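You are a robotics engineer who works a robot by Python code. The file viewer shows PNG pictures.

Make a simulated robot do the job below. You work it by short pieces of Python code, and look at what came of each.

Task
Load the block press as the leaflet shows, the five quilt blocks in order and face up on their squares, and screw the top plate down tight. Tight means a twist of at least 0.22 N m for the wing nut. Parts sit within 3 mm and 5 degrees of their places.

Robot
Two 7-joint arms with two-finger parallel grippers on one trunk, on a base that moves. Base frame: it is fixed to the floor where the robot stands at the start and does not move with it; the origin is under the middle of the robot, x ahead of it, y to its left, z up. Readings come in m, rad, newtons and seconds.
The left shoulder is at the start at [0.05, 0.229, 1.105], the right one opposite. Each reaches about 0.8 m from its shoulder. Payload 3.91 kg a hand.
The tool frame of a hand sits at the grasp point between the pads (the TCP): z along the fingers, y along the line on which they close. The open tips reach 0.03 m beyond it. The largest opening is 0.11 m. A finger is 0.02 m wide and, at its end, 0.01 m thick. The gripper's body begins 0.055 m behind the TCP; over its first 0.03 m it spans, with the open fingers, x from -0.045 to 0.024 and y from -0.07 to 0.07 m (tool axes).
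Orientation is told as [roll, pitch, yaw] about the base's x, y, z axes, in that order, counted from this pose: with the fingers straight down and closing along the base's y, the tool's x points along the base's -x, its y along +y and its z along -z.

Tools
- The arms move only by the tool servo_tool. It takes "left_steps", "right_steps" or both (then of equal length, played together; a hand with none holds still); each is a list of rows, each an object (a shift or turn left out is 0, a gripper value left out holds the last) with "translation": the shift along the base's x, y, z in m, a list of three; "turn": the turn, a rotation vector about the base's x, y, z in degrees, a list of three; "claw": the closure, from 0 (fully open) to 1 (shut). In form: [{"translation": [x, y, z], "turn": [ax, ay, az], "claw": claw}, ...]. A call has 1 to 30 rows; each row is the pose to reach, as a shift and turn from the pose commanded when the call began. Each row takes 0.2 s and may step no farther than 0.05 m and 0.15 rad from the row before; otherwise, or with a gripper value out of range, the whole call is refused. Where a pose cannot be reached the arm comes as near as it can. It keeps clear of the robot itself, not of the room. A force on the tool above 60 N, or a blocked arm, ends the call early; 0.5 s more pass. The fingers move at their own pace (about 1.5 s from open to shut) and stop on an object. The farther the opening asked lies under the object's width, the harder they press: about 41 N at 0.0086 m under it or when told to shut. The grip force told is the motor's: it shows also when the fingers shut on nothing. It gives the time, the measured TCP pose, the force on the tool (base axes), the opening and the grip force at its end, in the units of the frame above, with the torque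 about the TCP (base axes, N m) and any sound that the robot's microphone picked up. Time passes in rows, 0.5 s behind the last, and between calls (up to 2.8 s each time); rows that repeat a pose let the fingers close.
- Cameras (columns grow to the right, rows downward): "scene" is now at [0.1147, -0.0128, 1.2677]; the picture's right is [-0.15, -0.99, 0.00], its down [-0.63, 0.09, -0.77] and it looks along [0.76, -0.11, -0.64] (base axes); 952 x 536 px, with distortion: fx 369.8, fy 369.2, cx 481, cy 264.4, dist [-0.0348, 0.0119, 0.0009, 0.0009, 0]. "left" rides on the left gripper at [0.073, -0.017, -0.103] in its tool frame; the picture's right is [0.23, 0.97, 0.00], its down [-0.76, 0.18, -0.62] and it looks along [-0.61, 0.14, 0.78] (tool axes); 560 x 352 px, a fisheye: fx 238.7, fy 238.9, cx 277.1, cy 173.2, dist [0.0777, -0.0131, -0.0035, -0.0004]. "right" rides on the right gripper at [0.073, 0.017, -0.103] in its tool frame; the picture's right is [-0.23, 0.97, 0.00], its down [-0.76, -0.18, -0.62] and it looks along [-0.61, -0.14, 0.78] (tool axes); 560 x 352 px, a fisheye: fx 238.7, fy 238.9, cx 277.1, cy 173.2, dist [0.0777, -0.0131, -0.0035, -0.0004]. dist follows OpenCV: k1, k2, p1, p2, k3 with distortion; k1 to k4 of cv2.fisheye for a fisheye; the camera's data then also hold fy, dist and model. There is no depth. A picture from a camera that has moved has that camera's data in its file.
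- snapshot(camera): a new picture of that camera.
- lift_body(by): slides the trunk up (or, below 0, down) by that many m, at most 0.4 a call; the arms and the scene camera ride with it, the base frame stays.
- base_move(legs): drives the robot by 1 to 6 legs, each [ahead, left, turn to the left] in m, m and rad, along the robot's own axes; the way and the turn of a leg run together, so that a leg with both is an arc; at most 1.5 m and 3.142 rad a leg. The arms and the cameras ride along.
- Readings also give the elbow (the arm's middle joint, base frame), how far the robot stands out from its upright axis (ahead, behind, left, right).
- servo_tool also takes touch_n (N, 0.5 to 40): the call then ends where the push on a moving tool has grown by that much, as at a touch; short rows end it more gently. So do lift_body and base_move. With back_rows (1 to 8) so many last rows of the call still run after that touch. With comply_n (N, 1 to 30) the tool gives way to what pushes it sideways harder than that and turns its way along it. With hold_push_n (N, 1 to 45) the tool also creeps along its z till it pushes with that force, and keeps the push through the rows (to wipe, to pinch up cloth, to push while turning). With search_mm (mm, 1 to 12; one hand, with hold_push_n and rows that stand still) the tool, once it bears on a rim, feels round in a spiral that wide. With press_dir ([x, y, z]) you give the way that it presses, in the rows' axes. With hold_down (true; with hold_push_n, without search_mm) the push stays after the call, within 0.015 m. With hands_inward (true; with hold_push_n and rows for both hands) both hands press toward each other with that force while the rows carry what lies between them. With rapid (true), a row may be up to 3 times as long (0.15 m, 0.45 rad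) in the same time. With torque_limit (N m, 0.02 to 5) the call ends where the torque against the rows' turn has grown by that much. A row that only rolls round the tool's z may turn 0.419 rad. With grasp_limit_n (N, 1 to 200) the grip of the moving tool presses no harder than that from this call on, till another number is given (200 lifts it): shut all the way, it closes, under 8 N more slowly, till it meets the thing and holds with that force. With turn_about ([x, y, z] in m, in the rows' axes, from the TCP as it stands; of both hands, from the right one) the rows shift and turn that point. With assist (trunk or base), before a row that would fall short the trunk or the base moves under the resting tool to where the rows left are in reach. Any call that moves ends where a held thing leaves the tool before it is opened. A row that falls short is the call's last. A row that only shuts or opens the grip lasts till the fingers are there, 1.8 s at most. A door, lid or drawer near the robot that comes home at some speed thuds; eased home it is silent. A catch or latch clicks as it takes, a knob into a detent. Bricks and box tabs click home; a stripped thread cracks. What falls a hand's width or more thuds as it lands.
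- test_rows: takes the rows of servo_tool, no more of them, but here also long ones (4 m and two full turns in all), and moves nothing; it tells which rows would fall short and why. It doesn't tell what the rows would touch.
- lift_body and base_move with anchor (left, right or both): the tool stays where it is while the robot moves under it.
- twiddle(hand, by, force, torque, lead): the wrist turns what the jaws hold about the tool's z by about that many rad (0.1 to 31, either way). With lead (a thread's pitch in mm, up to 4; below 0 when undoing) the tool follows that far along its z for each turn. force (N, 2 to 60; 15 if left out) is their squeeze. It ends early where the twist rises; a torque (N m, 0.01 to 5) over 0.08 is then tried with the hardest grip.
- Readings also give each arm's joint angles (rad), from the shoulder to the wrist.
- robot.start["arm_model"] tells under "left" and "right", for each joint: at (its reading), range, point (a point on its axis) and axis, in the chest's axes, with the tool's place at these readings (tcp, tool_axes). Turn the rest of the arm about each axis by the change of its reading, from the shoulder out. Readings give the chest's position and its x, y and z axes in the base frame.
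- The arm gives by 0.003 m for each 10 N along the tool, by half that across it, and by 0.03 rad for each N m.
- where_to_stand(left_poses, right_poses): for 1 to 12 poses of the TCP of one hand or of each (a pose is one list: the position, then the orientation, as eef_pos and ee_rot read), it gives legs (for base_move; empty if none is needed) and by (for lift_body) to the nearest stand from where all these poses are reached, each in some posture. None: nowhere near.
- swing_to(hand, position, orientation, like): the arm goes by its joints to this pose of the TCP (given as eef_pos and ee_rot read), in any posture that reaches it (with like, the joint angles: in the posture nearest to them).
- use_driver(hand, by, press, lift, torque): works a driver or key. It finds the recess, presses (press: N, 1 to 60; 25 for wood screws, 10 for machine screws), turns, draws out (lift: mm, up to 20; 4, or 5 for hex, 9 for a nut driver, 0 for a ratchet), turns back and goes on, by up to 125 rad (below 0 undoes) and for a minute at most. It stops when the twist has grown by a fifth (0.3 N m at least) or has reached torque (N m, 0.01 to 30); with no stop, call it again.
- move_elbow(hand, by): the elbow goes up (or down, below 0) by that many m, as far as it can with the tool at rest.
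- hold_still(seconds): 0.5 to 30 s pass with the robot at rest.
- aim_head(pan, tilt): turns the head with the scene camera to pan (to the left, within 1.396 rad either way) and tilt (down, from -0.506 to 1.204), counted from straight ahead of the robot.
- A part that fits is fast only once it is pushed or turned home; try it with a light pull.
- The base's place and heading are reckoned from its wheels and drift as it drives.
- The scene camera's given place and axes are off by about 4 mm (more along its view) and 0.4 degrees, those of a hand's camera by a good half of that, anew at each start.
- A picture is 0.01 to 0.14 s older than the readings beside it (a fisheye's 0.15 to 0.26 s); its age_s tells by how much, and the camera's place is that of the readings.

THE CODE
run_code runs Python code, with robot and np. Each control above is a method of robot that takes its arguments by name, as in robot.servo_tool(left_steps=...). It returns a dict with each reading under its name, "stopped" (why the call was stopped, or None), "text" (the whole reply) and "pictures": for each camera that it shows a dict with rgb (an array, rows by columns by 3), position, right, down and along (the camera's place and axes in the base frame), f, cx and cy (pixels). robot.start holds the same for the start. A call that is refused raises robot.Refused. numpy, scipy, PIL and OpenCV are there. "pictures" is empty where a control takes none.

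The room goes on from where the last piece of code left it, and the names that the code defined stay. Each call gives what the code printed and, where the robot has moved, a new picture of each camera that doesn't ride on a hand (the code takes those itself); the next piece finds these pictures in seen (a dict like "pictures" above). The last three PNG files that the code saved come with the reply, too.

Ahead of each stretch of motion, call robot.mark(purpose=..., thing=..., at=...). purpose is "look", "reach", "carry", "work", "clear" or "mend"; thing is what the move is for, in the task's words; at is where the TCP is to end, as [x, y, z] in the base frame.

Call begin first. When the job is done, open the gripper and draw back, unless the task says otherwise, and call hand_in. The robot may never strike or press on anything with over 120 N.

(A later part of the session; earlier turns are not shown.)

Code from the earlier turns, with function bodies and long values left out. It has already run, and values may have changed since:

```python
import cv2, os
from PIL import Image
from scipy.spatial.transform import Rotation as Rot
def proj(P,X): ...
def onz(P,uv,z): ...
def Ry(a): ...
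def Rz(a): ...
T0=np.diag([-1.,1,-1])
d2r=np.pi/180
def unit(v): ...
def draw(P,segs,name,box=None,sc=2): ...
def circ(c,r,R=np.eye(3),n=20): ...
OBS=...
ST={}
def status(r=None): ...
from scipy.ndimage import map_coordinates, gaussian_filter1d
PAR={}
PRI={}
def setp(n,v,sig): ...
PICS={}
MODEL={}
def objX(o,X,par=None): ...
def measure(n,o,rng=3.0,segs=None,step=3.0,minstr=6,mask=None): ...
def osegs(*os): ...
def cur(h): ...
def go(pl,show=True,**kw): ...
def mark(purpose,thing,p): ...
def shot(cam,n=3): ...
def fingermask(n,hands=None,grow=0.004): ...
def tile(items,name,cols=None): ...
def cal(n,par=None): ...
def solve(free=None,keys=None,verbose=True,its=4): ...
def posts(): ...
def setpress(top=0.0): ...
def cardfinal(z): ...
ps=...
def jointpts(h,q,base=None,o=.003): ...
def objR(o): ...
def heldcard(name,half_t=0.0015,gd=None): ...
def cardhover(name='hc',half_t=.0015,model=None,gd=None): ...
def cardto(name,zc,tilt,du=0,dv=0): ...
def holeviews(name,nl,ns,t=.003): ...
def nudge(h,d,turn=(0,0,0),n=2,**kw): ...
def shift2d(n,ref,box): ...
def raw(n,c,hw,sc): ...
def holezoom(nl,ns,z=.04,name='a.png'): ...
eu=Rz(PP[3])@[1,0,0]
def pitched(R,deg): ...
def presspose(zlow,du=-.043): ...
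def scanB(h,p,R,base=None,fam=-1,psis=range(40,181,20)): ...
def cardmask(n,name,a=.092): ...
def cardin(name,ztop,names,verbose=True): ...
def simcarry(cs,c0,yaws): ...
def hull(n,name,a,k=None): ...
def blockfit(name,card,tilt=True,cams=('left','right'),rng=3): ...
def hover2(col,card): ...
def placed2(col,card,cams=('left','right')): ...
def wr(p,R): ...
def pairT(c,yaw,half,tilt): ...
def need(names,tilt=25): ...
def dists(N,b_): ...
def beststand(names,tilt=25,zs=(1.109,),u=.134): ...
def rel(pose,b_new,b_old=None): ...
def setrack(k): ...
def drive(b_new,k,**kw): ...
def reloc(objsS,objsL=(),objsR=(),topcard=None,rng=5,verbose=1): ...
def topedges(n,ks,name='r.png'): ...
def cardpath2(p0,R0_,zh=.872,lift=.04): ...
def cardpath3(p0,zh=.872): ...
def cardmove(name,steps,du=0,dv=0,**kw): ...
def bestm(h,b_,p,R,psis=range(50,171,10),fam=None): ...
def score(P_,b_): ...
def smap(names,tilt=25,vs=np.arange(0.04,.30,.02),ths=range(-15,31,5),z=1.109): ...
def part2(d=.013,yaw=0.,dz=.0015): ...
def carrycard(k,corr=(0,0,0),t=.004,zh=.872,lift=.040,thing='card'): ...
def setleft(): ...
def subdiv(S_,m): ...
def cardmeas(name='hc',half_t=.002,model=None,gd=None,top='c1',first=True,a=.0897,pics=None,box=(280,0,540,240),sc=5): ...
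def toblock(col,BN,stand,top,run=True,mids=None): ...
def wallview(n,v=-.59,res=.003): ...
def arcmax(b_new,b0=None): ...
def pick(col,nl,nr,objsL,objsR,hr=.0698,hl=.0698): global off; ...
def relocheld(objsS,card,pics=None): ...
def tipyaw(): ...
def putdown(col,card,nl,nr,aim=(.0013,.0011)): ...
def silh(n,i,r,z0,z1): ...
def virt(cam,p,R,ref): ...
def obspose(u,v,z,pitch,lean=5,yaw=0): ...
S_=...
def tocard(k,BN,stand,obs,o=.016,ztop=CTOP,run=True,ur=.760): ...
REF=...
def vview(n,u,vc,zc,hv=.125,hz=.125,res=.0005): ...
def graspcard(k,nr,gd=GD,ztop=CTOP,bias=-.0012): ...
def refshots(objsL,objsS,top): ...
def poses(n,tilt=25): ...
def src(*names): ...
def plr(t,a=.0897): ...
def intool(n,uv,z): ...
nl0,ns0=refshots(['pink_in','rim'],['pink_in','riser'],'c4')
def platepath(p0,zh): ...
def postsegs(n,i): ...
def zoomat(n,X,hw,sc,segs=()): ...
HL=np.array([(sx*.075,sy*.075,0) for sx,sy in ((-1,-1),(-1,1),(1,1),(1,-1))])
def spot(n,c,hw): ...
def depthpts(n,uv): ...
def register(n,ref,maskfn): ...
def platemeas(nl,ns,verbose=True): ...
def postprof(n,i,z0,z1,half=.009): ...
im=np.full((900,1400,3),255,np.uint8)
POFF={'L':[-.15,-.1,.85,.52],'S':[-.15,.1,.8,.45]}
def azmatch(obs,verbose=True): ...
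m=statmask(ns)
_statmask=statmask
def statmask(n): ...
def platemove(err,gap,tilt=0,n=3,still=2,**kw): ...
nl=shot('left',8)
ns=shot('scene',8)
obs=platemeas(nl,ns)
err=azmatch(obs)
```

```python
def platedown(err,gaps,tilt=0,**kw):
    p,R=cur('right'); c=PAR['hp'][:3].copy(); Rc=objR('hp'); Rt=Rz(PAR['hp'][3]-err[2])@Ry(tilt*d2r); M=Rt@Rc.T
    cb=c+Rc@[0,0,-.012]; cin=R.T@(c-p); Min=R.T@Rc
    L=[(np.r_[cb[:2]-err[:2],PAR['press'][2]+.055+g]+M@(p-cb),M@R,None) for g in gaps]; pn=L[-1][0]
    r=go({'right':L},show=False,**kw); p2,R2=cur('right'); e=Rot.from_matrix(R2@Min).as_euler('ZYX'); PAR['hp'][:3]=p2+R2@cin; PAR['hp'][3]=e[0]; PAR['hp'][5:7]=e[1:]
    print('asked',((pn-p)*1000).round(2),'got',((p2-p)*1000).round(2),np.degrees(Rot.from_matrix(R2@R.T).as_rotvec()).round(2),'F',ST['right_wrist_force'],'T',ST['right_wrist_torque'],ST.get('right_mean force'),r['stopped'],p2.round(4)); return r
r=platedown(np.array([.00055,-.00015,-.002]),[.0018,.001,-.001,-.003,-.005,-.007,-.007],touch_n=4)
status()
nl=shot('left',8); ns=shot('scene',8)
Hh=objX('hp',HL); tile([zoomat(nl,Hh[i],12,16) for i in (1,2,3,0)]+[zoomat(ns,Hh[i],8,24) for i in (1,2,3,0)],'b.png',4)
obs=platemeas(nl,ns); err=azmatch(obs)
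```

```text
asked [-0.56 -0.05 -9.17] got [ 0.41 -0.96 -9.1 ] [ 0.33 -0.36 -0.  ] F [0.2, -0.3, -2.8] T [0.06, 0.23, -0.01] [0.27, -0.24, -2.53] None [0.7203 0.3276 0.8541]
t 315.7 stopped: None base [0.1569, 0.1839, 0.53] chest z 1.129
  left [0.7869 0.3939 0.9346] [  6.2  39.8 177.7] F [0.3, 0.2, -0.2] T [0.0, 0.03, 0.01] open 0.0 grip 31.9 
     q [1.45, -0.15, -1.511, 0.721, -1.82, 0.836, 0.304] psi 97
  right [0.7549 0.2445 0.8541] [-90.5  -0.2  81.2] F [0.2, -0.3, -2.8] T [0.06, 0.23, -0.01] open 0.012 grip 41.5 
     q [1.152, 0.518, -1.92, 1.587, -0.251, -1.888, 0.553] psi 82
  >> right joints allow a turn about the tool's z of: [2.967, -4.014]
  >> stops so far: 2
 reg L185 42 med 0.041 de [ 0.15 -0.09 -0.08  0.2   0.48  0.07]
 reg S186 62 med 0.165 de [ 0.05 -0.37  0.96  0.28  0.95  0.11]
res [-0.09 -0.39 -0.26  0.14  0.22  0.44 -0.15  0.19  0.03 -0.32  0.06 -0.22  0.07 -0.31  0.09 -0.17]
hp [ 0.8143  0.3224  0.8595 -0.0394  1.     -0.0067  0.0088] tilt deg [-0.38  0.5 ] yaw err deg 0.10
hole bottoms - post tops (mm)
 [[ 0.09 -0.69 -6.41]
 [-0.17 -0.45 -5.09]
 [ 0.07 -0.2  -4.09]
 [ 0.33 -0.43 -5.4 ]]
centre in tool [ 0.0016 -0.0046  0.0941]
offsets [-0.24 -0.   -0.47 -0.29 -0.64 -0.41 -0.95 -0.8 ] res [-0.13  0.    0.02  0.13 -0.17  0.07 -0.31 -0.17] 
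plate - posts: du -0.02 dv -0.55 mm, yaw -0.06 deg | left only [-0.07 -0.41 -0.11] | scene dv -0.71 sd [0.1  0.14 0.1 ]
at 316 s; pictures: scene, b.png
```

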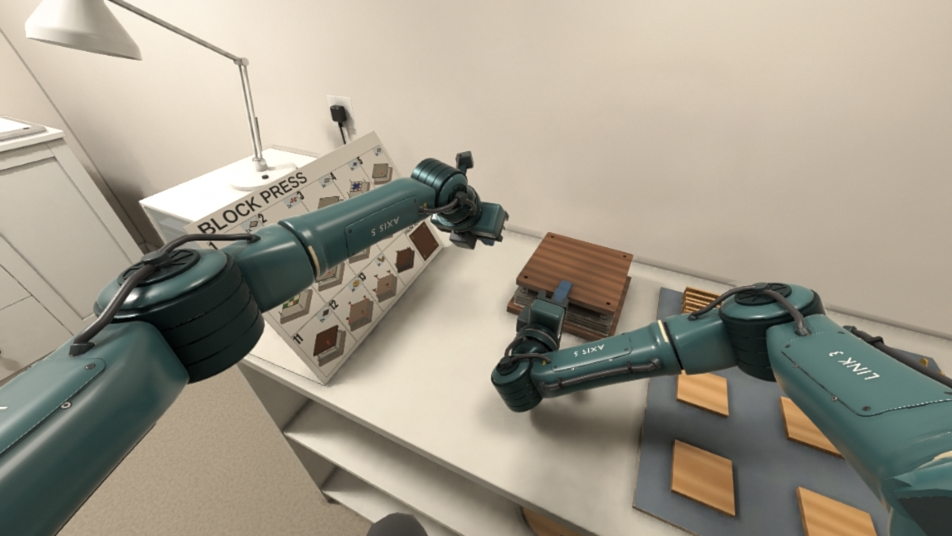

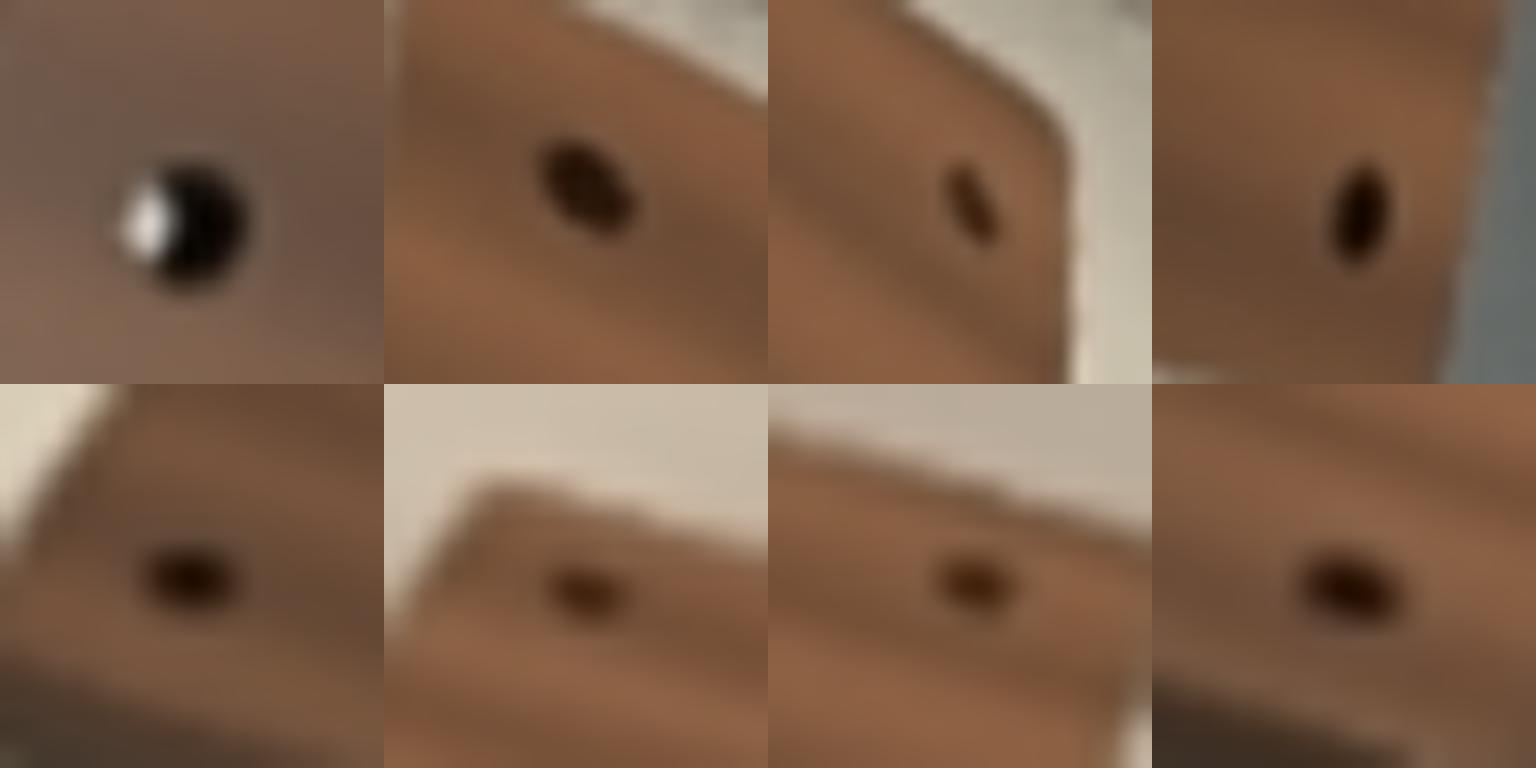

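```python
r=platedown(np.array([0,-.0003,0]),[-.007,-.010,-.013,-.0150,-.0150],tilt=.3,touch_n=4)
nl=shot('left',4); ns=shot('scene',4); draw(cal(nl),[],'l.png',(280,0,540,240),5)
c=proj(cal(ns),PAR['hp'][:3])[0].astype(int); draw(cal(ns),[],'a.png',(c[0]-80,c[1]-50,c[0]+80,c[1]+80),7)
nr=shot('right',3); draw(cal(nr),[],'r.png',None,2)
```

```text
asked [ 0.09  0.36 -8.64] got [-0.06  1.4  -7.9 ] [-0.55  0.71 -0.  ] F [0.3, -1.0, -2.8] T [0.02, 0.21, 0.02] [0.27, -0.24, -2.53] None [0.7203 0.329  0.8462]
at 317 s; pictures: scene, l.png, a.png, r.png
```

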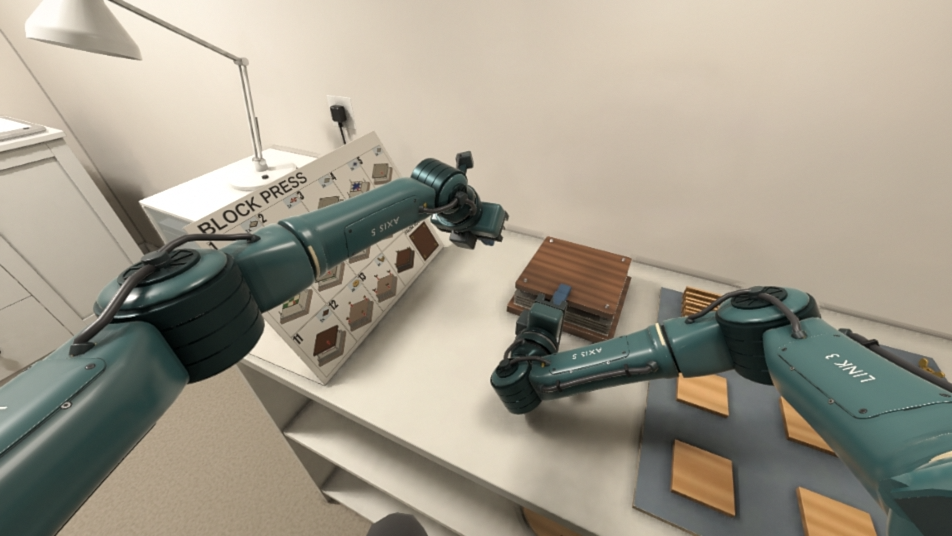

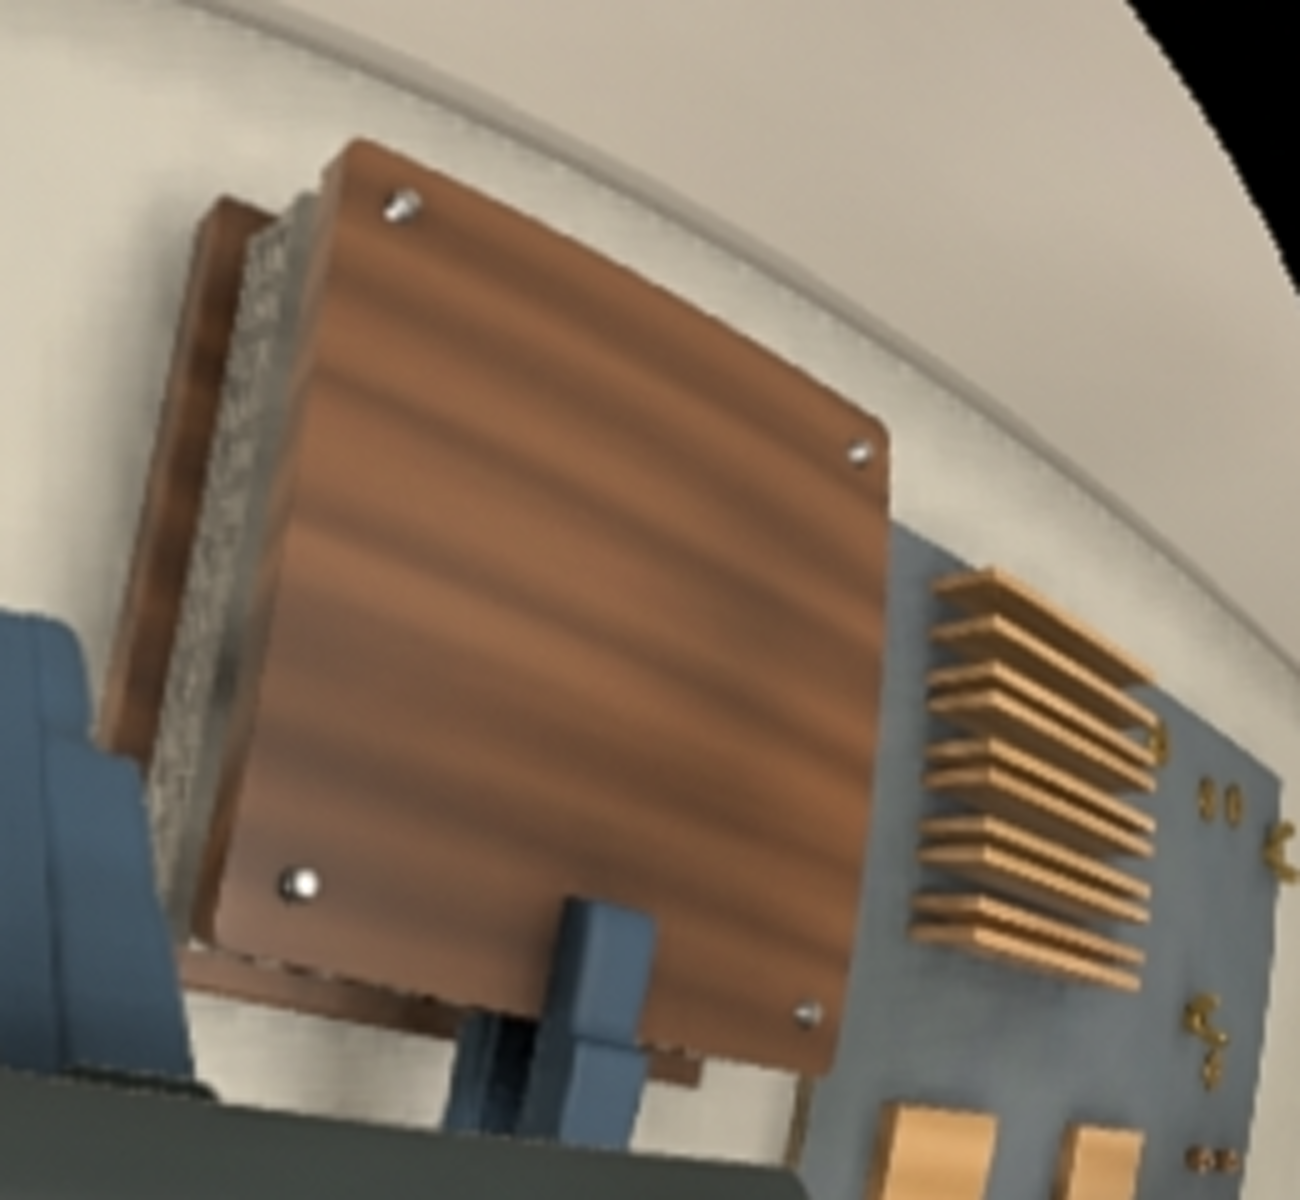

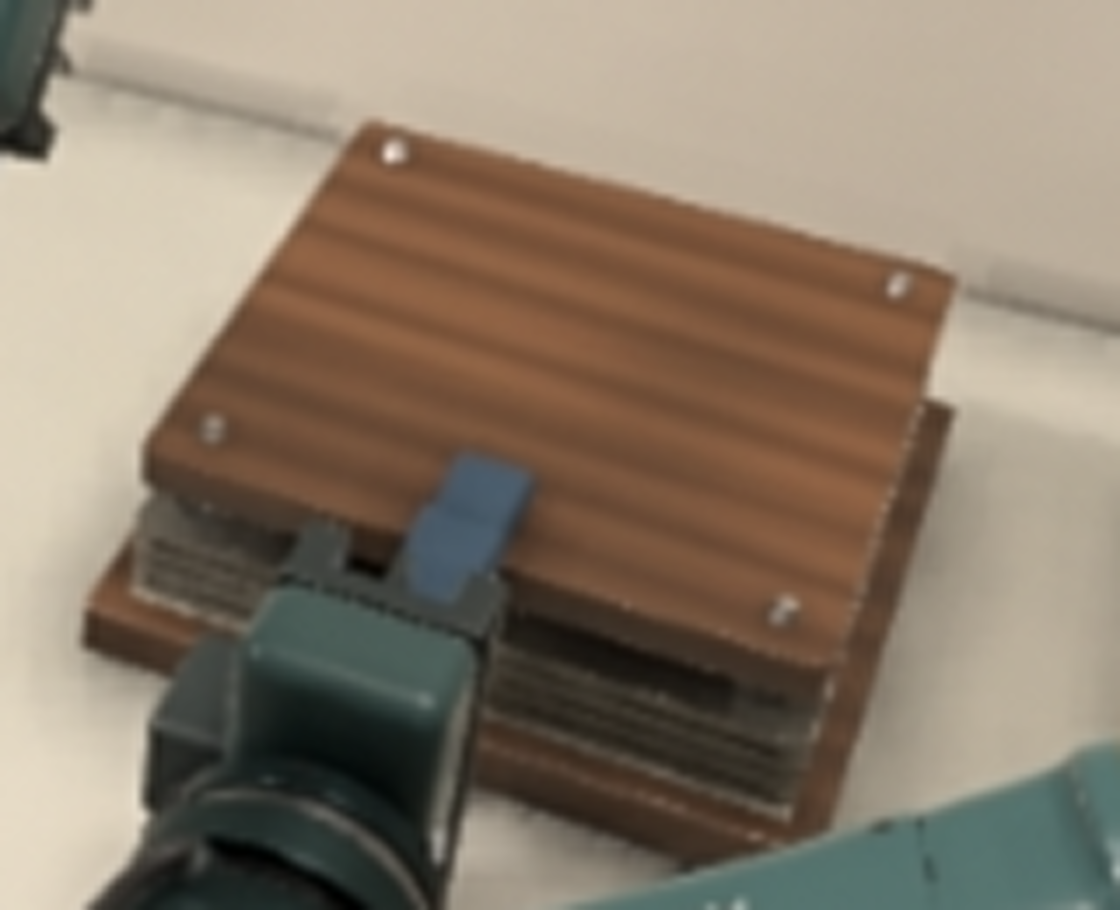

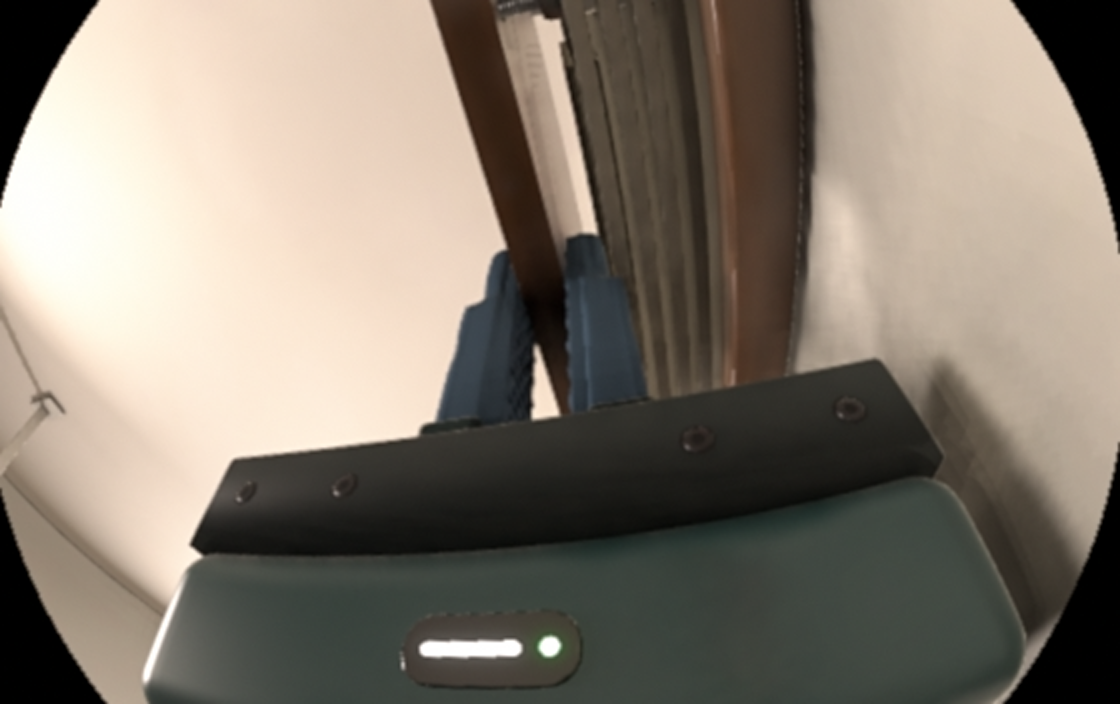

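```python
p,R=cur('right'); print(eu)
pe=p-eu*.045+[0,0,-.001]
mark('clear','top plate',pe)
L=[(p+[0,0,-.0012],R,.016)]*2+[(p+[0,0,-.0012]-eu*d,R,None) for d in (.003,.009,.016,.023,.031,.040,.045,.045)]
r=go({'right':L})
nl=shot('left',6); ns=shot('scene',6); draw(cal(nl),[],'l.png',(280,0,540,240),5)
c=proj(cal(ns),PAR['hp'][:3])[0].astype(int); draw(cal(ns),[],'a.png',(c[0]-80,c[1]-50,c[0]+80,c[1]+80),7)
nr=shot('right',3); draw(cal(nr),[],'r.png',None,2)
```

```text
[ 0.9992 -0.0411  0.    ]
t 319.3 stopped: None base [0.1569, 0.1839, 0.53] chest z 1.1305
  left [0.7867 0.3939 0.9347] [  6.2  39.8 177.7] F [-0.1, -0.1, -0.6] T [-0.03, 0.0, -0.01] open 0.0 grip 31.5 
     q [1.447, -0.15, -1.511, 0.719, -1.82, 0.834, 0.304] psi 97
  right [0.7105 0.2544 0.8461] [-89.9   0.3  81.3] F [0.4, -0.2, -0.1] T [-0.01, -0.01, -0.03] open 0.016 grip 0.1 
     q [1.11, 0.464, -1.937, 1.648, -0.258, -2.011, 0.548] psi 85
  >> right joints allow a turn about the tool's z of: [2.967, -3.491]
  >> stops so far: 2
at 319 s; pictures: scene, l.png, a.png, r.png
```

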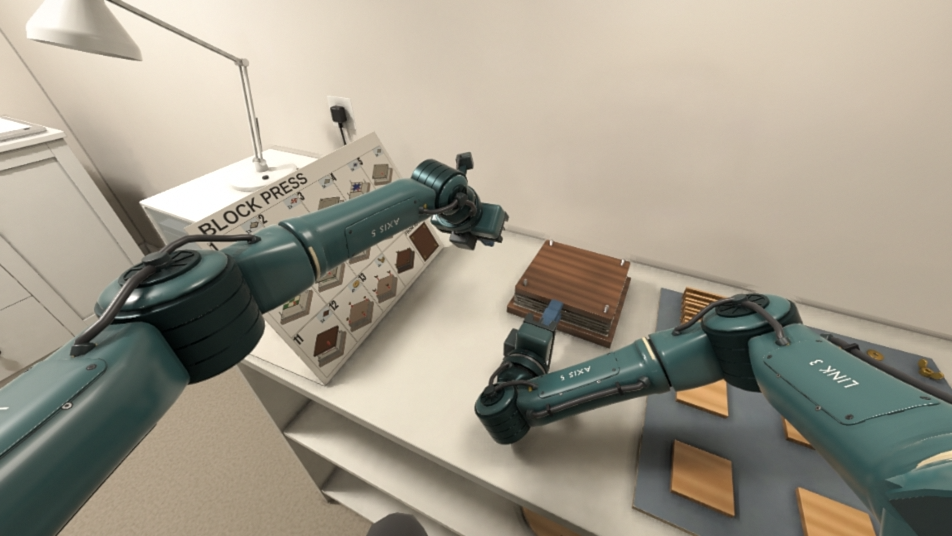

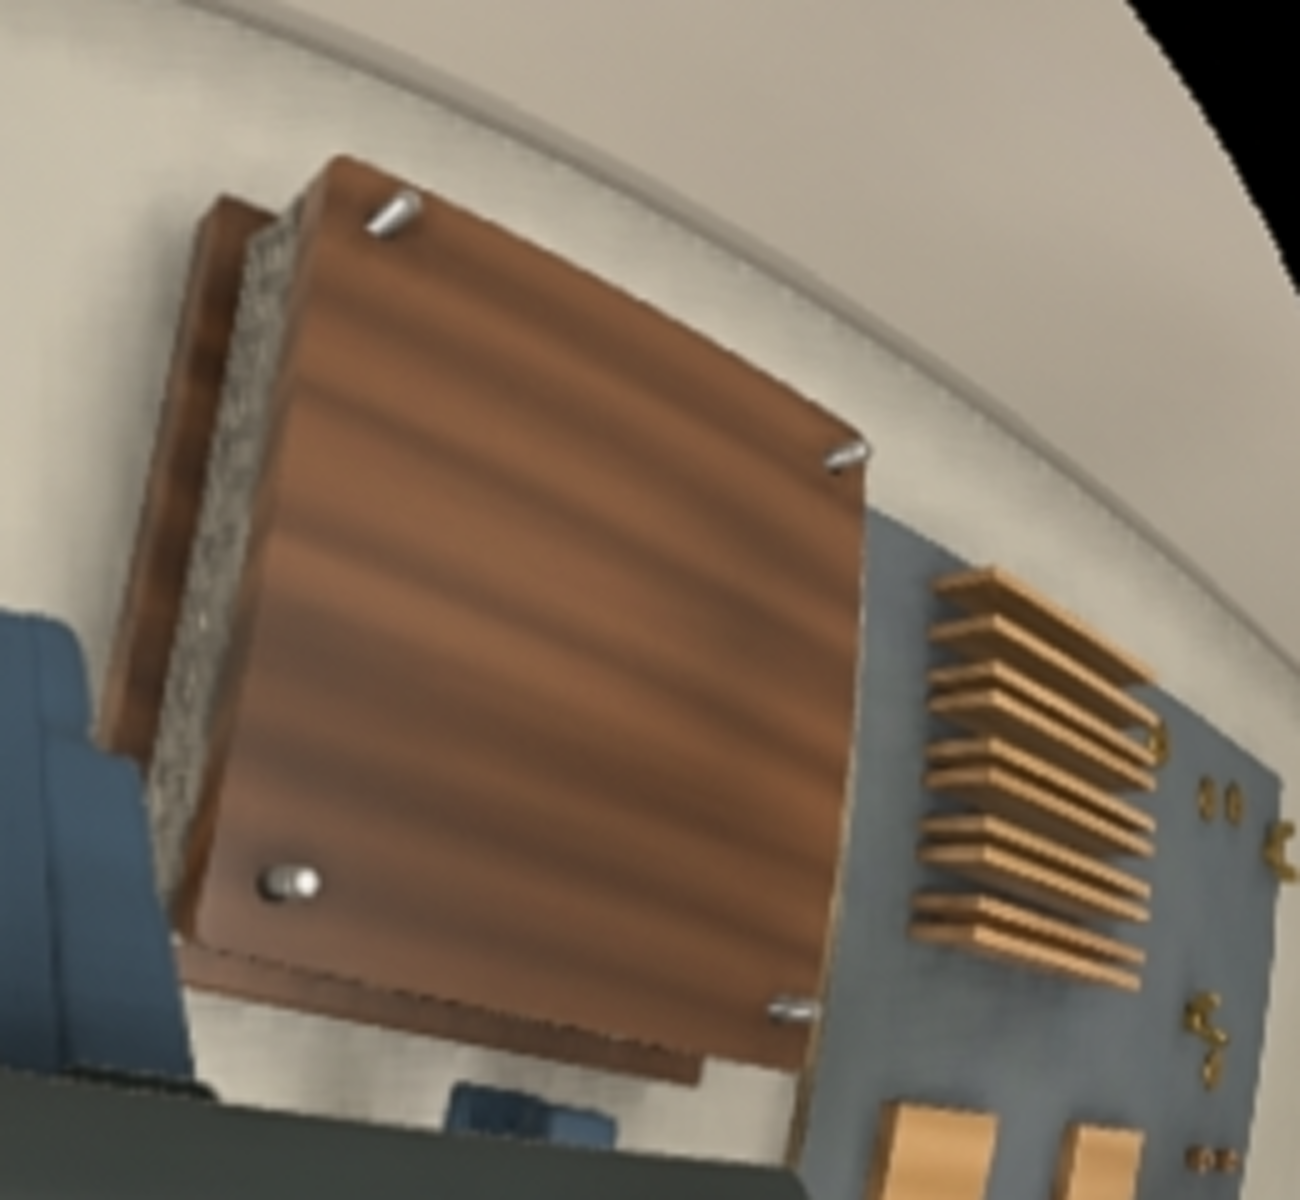

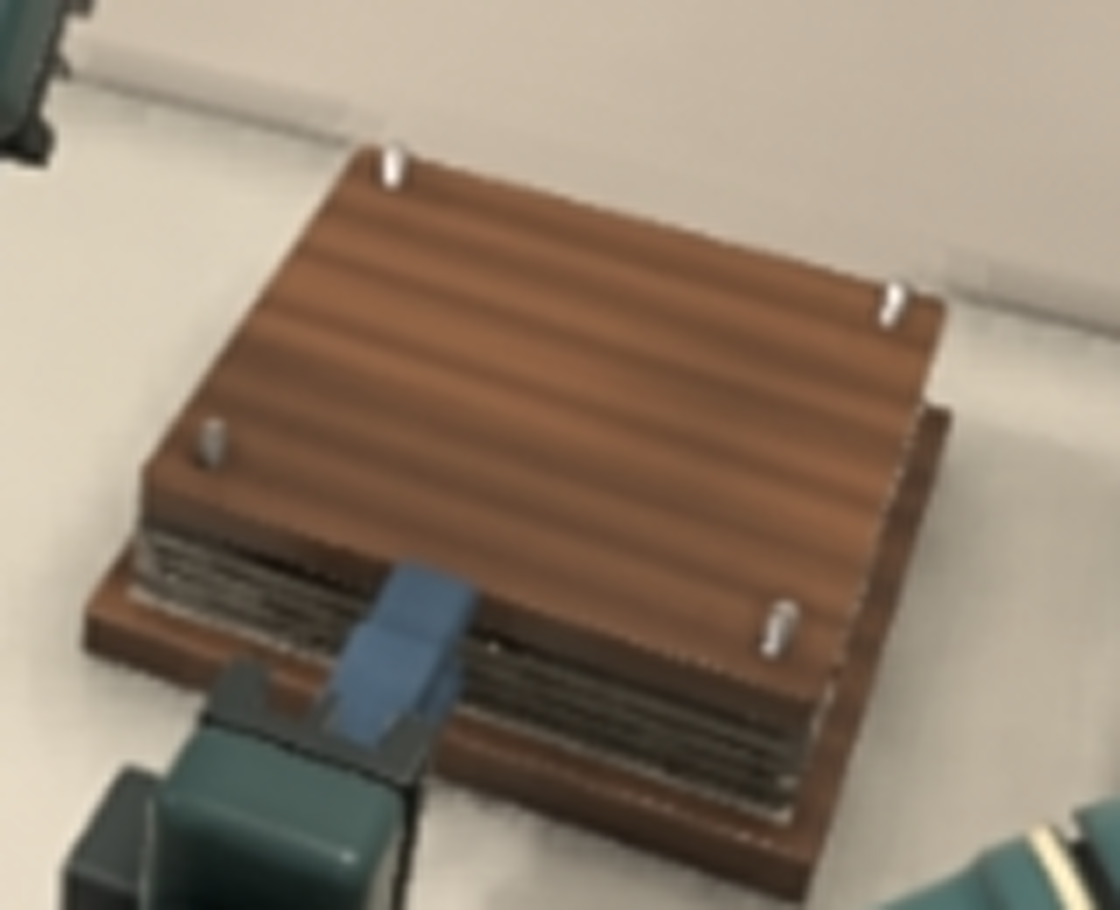

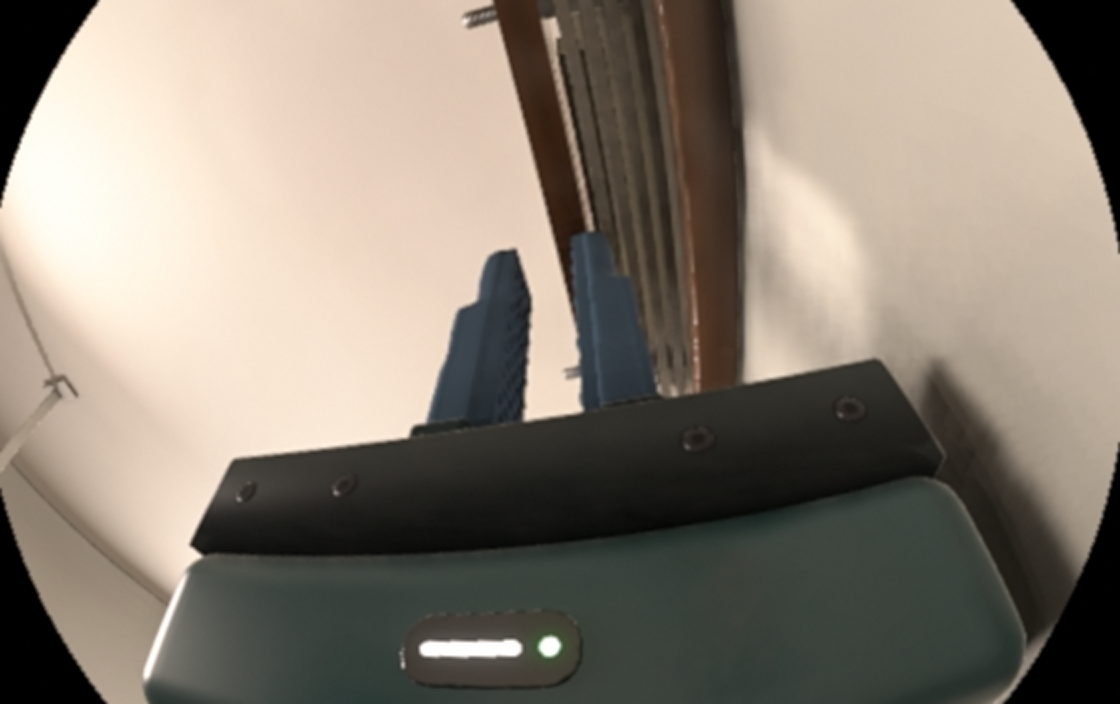

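```python
def rectsegs(a,z,m=.008):
    c=[(1,1),(1,-1),(-1,-1),(-1,1)]; out=[]
    for i in range(4):
        p=np.array(c[i])*a; q=np.array(c[(i+1)%4])*a; d=unit(q-p); out.append(((*(p+d*m),z),(*(q-d*m),z),'e'))
    return out
PT=rectsegs(.09,0); PB=rectsegs(.09,-.012)  # far, right, near, left
PP=PAR['press']; setp('plate',[PP[0],PP[1],.8407,PP[3],1,0,0],[.0005,.0005,.004,.004,.004,.03,.03]); MODEL['plate']=PT
for n in (nl,ns): PAR['e_'+n][:]=PAR['e_'+REF[PICS[n]['cam']]]; register(n,REF[PICS[n]['cam']],statmask); PRI['e_'+n][:]=PAR['e_'+n]
fingermask(nr)
for it in range(4):
    rg=(3,2,1.5,1.5)[it]
    measure(nl,'plate',rg,segs=subdiv(PT,3),mask=PICS[nl]['mask'],minstr=4); measure(ns,'plate',rg,segs=subdiv(PT,2),mask=PICS[ns]['mask'],minstr=4)
    solve(['plate'],verbose=2 if it==3 else 0)
print('tilt',np.degrees(PAR['plate'][5:]))
ps=[]
for p in posts(): ps+=circ(p+[0,0,.055],.003,n=10)+circ(np.r_[p[:2],PAR['plate'][2]],.0033,n=10)
S_=osegs('plate')+[tuple(objX('plate',[a,b])) for a,b,t in PB[2:]]+ps
draw(cal(nl),S_,'l.png',(280,0,540,240),5); draw(cal(nr),S_+osegs('rim'),'r.png',(200,0,420,220),5)
tile([zoomat(nl,posts()[i]+[0,0,.049],12,16,ps) for i in (1,2,3,0)]+[zoomat(nl,posts()[i]+[0,0,.049],12,16) for i in (1,2,3,0)],'b.png',4)
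```

```text
reg L190 45 med 0.043 de [-0.02 -0.2  -0.09  0.48  0.54  0.22]
 reg S191 61 med 0.081 de [-0.02  0.11  0.12 -0.06  0.23 -0.2 ]
Traceback (most recent call last):
  File "code180", line 12, in <module>
    measure(nl,'plate',rg,segs=subdiv(PT,3),mask=PICS[nl]['mask'],minstr=4); measure(ns,'plate',rg,segs=subdiv(PT,2),mask=PICS[ns]['mask'],minstr=4)
                                                                                                                          ~~~~~~~~^^^^^^^^
KeyError: 'mask'
at 319 s; pictures: none, as the robot has not moved
```

```python
fingermask(ns)
for it in range(4):
    rg=(3,2,1.5,1.5)[it]
    measure(nl,'plate',rg,segs=subdiv(PT,3),mask=PICS[nl]['mask'],minstr=4); measure(ns,'plate',rg,segs=subdiv(PT,2),mask=PICS[ns]['mask'],minstr=4)
    solve(['plate'],verbose=2 if it==3 else 0)
print('tilt',np.degrees(PAR['plate'][5:]))
ps=[]
for p in posts(): ps+=circ(p+[0,0,.055],.003,n=10)+circ(np.r_[p[:2],PAR['plate'][2]],.0033,n=10)
S_=osegs('plate')+[tuple(objX('plate',[a,b])) for a,b,t in PB[2:]]+ps
draw(cal(nl),S_,'l.png',(280,0,540,240),5); draw(cal(nr),S_+osegs('rim'),'r.png',(200,0,420,220),5)
tile([zoomat(nl,posts()[i]+[0,0,.049],12,16,ps) for i in (1,2,3,0)]+[zoomat(nl,posts()[i]+[0,0,.049],12,16) for i in (1,2,3,0)],'b.png',4)
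```

```text
plate [ 0.8143  0.3229  0.8401 -0.0388  1.0056  0.003   0.0023] +- [0.0002 0.0001 0.0002 0.0018]
{'L190/plate': (111, 0.17), 'S191/plate': (70, 0.08)}
tilt [0.1744 0.1294]
at 319 s; pictures: l.png, r.png, b.png
```

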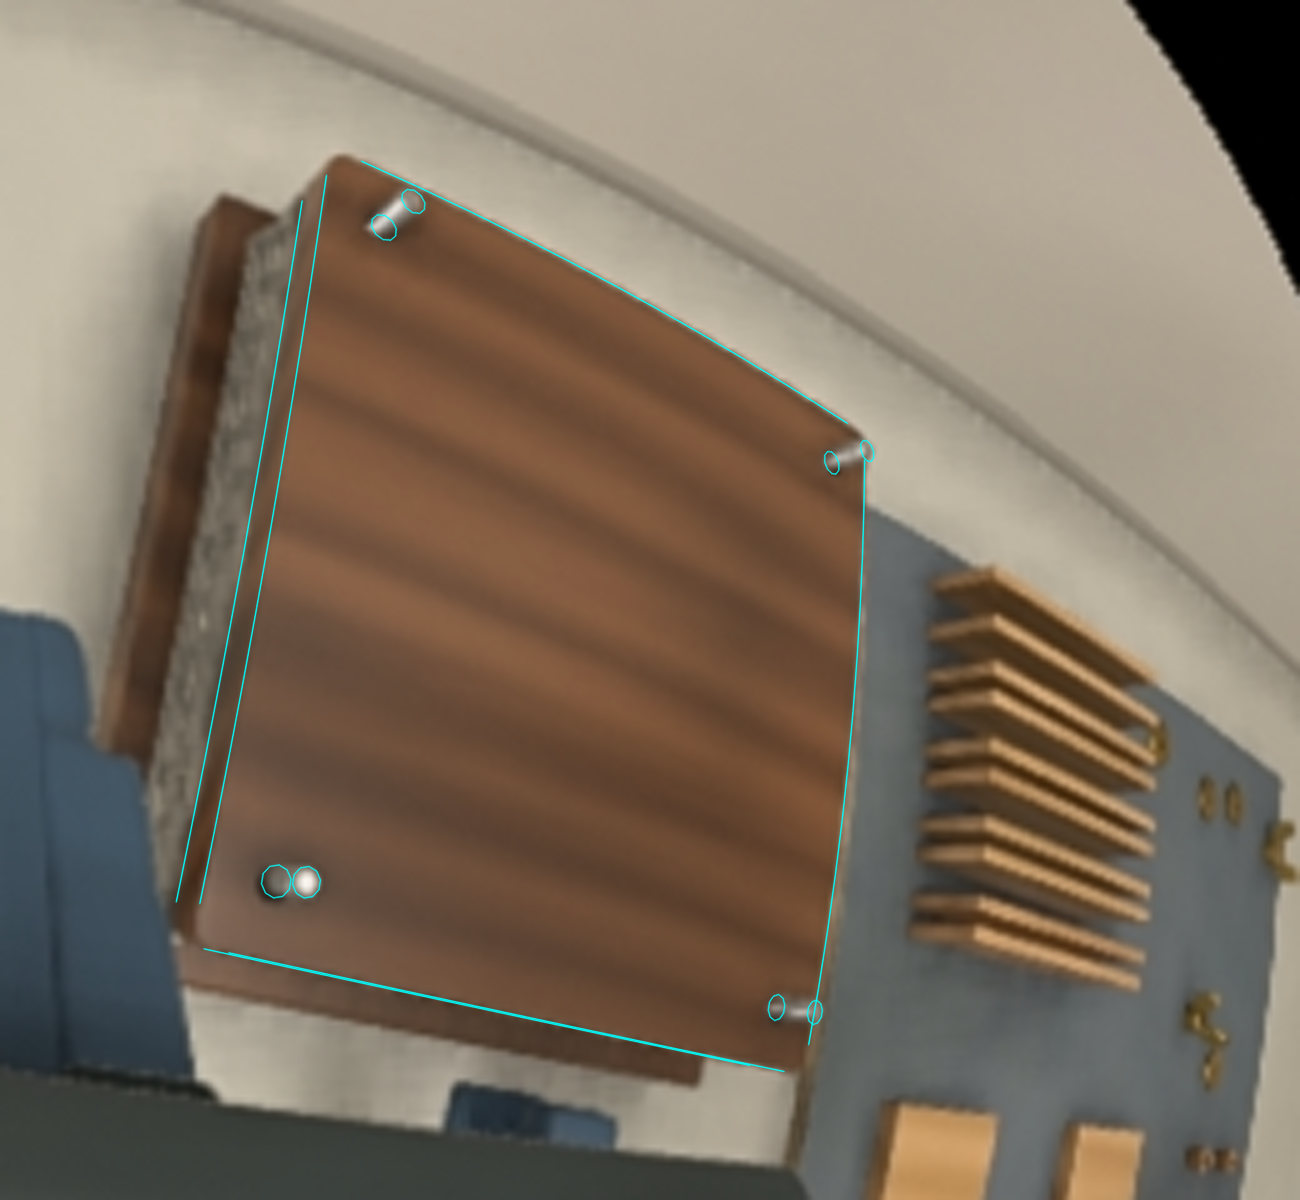

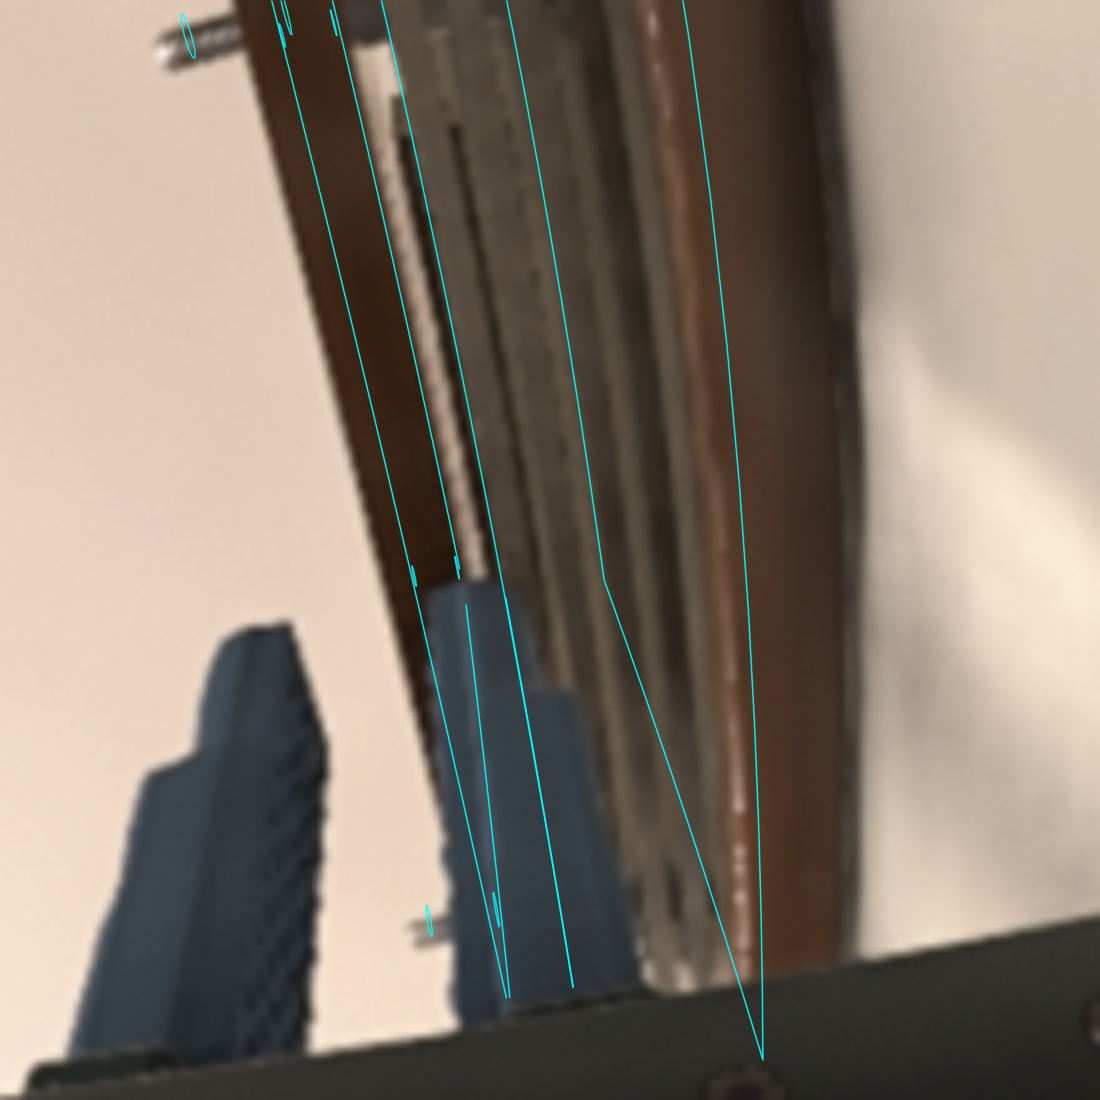

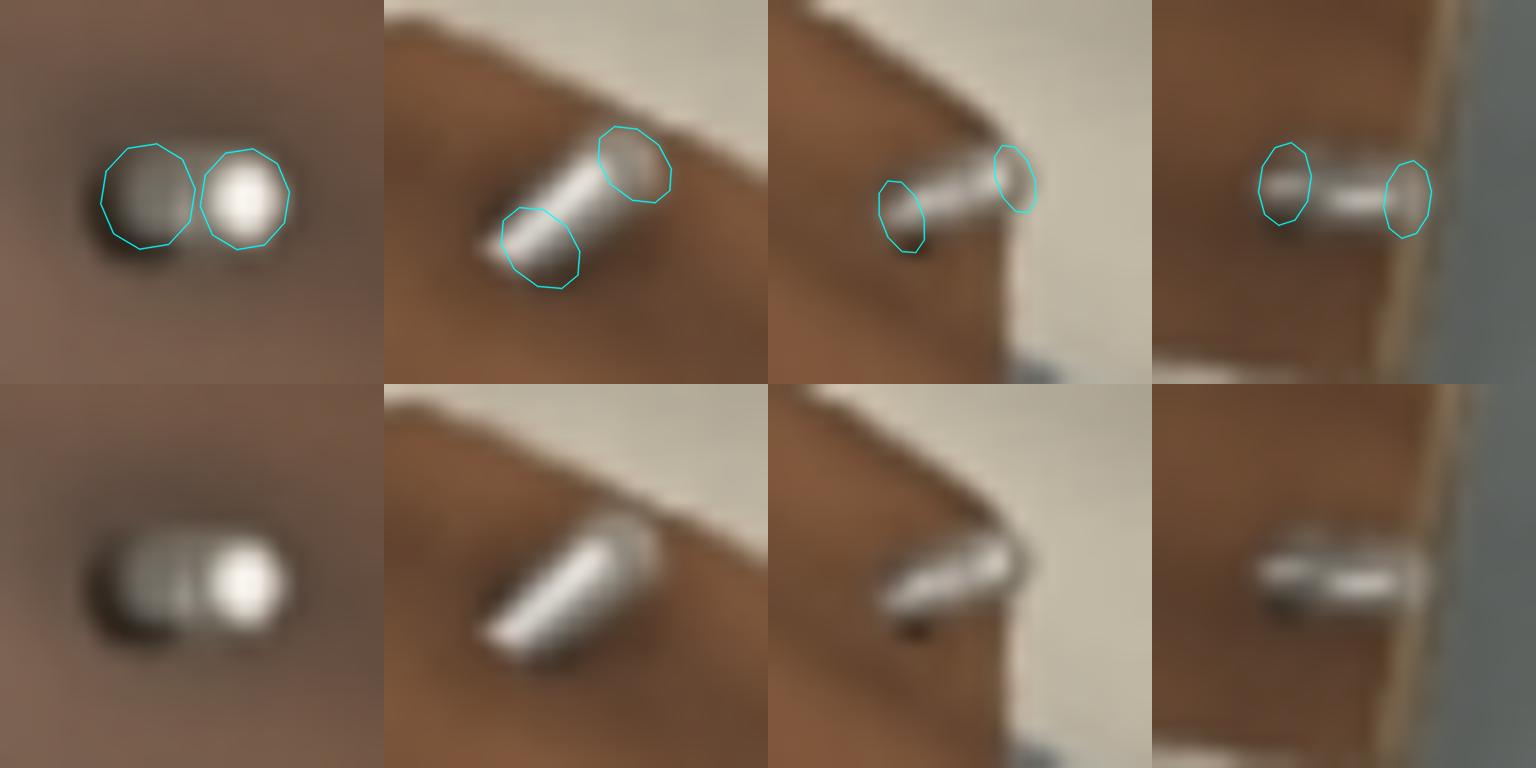

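```python
for k in ('lhand','lfing','rack'): OBS.pop(k,None)
setpress(.0425)
def Rv(az): return Rz((az-180)*d2r)@T0     # upright tool, camera toward azimuth az
WS={'a':(.888,-.087),'b':(.876,-.153),'c':(.882,-.193),'d':(.747,-.193)}; NS={'a':(.767,-.148),'b':(.868,-.25),'c':(.635,-.168),'d':(.648,-.25)}
print(cur('right')[1].round(2),Rv(270).round(2))
def tab(b):
    o=[]
    for nm,p,z in [('W'+k,v,.8175) for k,v in WS.items()]+[('N'+k,v,.82) for k,v in NS.items()]+[('P%d'%i,p[:2],.885) for i,p in enumerate(posts())]:
        m=bestm('right',b,np.r_[p,z],Rv(270),psis=range(40,141,10)); o.append('%s %.2f/%.3f'%(nm,max(m[0],-1),m[1]))
    print('th %d v %.3f z %.2f:'%(b[2]/d2r+.1,b[1],b[3]),' '.join(o))
for th in (55,62,70):
    for z in (1.13,1.07):
        for vs in (.16,.045):
            tab((.134,vs-.05*np.sin(th*d2r)+.229*np.cos(th*d2r),th*d2r,z))
print(robot.start['left_eef_pos'],robot.start['left_ee_rot'],robot.start['left_joint angles'],ST['trunk travel'] if 'trunk travel' in ST else [k for k in ST])
```

```text
[[-0.04 -0.    1.  ]
 [-1.   -0.   -0.04]
 [ 0.   -1.   -0.  ]] [[-0. -1.  0.]
 [-1.  0.  0.]
 [ 0.  0. -1.]]
th 55 v 0.250 z 1.13: Wa 0.40/0.604 Wb -1.00/0.624 Wc -1.00/0.650 Wd 0.47/0.545 Na 0.55/0.532 Nb -1.00/0.671 Nc 0.20/0.451 Nd 0.25/0.521 P0 0.67/0.401 P1 0.64/0.464 P2 0.59/0.593 P3 0.61/0.545
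th 55 v 0.135 z 1.13: Wa 0.86/0.567 Wb 0.71/0.575 Wc 0.55/0.595 Wd 0.50/0.479 Na 0.57/0.475 Nb 0.31/0.608 Nc 0.24/0.375 Nd 0.22/0.436 P0 0.65/0.441 P1 0.62/0.532 P2 -1.00/0.647 P3 0.60/0.575
th 55 v 0.250 z 1.07: Wa 0.56/0.595 Wb -1.00/0.615 Wc -1.00/0.641 Wd 0.43/0.535 Na 0.46/0.522 Nb -1.00/0.663 Nc 0.12/0.438 Nd 0.17/0.510 P0 0.65/0.397 P1 0.55/0.460 P2 0.53/0.591 P3 0.47/0.543
th 55 v 0.135 z 1.07: Wa 0.78/0.557 Wb 0.76/0.565 Wc 0.67/0.586 Wd 0.39/0.467 Na 0.45/0.463 Nb 0.50/0.599 Nc 0.11/0.361 Nd 0.14/0.423 P0 0.45/0.438 P1 0.53/0.530 P2 -1.00/0.645 P3 0.50/0.572
th 62 v 0.223 z 1.13: Wa 0.51/0.596 Wb -1.00/0.616 Wc -1.00/0.642 Wd 0.37/0.538 Na 0.42/0.525 Nb -1.00/0.664 Nc 0.17/0.445 Nd 0.24/0.515 P0 0.63/0.391 P1 0.65/0.456 P2 0.59/0.585 P3 0.62/0.536
th 62 v 0.108 z 1.13: Wa 0.75/0.558 Wb 0.60/0.566 Wc 0.46/0.587 Wd 0.38/0.471 Na 0.46/0.466 Nb 0.48/0.600 Nc 0.21/0.368 Nd 0.19/0.430 P0 0.55/0.433 P1 0.62/0.526 P2 -1.00/0.639 P3 0.60/0.566
th 62 v 0.223 z 1.07: Wa 0.67/0.587 Wb 0.33/0.607 Wc -1.00/0.634 Wd 0.29/0.528 Na 0.33/0.514 Nb -1.00/0.656 Nc 0.09/0.432 Nd 0.12/0.505 P0 0.61/0.388 P1 0.45/0.452 P2 0.49/0.582 P3 0.68/0.533
th 62 v 0.108 z 1.07: Wa 0.75/0.548 Wb 0.68/0.557 Wc 0.70/0.577 Wd 0.28/0.459 Na 0.34/0.455 Nb 0.62/0.591 Nc 0.09/0.353 Nd 0.11/0.417 P0 0.57/0.429 P1 0.53/0.523 P2 -1.00/0.637 P3 0.51/0.563
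th 70 v 0.191 z 1.13: Wa 0.52/0.590 Wb 0.20/0.611 Wc -1.00/0.637 Wd 0.25/0.533 Na 0.27/0.519 Nb -1.00/0.659 Nc 0.16/0.441 Nd 0.21/0.512 P0 0.60/0.385 P1 0.53/0.450 P2 0.59/0.579 P3 0.81/0.530
th 70 v 0.076 z 1.13: Wa 0.63/0.552 Wb 0.52/0.560 Wc 0.49/0.581 Wd 0.24/0.465 Na 0.33/0.461 Nb 0.50/0.594 Nc 0.20/0.363 Nd 0.17/0.425 P0 0.79/0.427 P1 0.62/0.521 P2 -1.00/0.634 P3 0.60/0.560
th 70 v 0.191 z 1.07: Wa 0.59/0.581 Wb 0.46/0.601 Wc -1.00/0.628 Wd 0.16/0.523 Na 0.19/0.509 Nb -1.00/0.651 Nc 0.07/0.428 Nd 0.12/0.501 P0 0.57/0.381 P1 0.64/0.447 P2 0.50/0.576 P3 0.71/0.527
th 70 v 0.076 z 1.07: Wa 0.61/0.542 Wb 0.54/0.550 Wc 0.56/0.571 Wd 0.15/0.453 Na 0.22/0.449 Nb 0.53/0.585 Nc 0.09/0.348 Nd 0.09/0.412 P0 0.70/0.424 P1 0.53/0.518 P2 -1.00/0.632 P3 0.50/0.557
[0.5113, 0.2225, 1.1119] [0.0, 0.001, 0.002] [1.988, 0.653, -1.588, 1.353, -1.29, 1.869, -2.402] ['stopped', 'text', 'clock', 'left_eef_pos', 'left_ee_rot', 'left_wrist_force', 'left_wrist_torque', 'left_opening', 'left_grasp_force', 'left_joint angles', 'left_elbow', 'right_eef_pos', 'right_ee_rot', 'right_wrist_force', 'right_wrist_torque', 'right_opening', 'right_grasp_force', 'right_joint angles', 'right_elbow', 'trunk travel left (down, up)', 'robot x, y, heading', 'stands out', 'chest position', 'chest axes', 'head pan, tilt', 'stops so far', 'stopped in leg 1', "left joints allow a turn about the tool's z of", 'left_mean force', 'right_mean force', 'stopped in row 5 (left hand)', "right joints allow a turn about the tool's z of", 'stopped in row 13 (right hand)', 'stopped in row 3 (left hand)', 'stopped in row 8 (right hand)', 'stopped in row 7 (right hand)']
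at 319 s; pictures: none, as the robot has not moved
```

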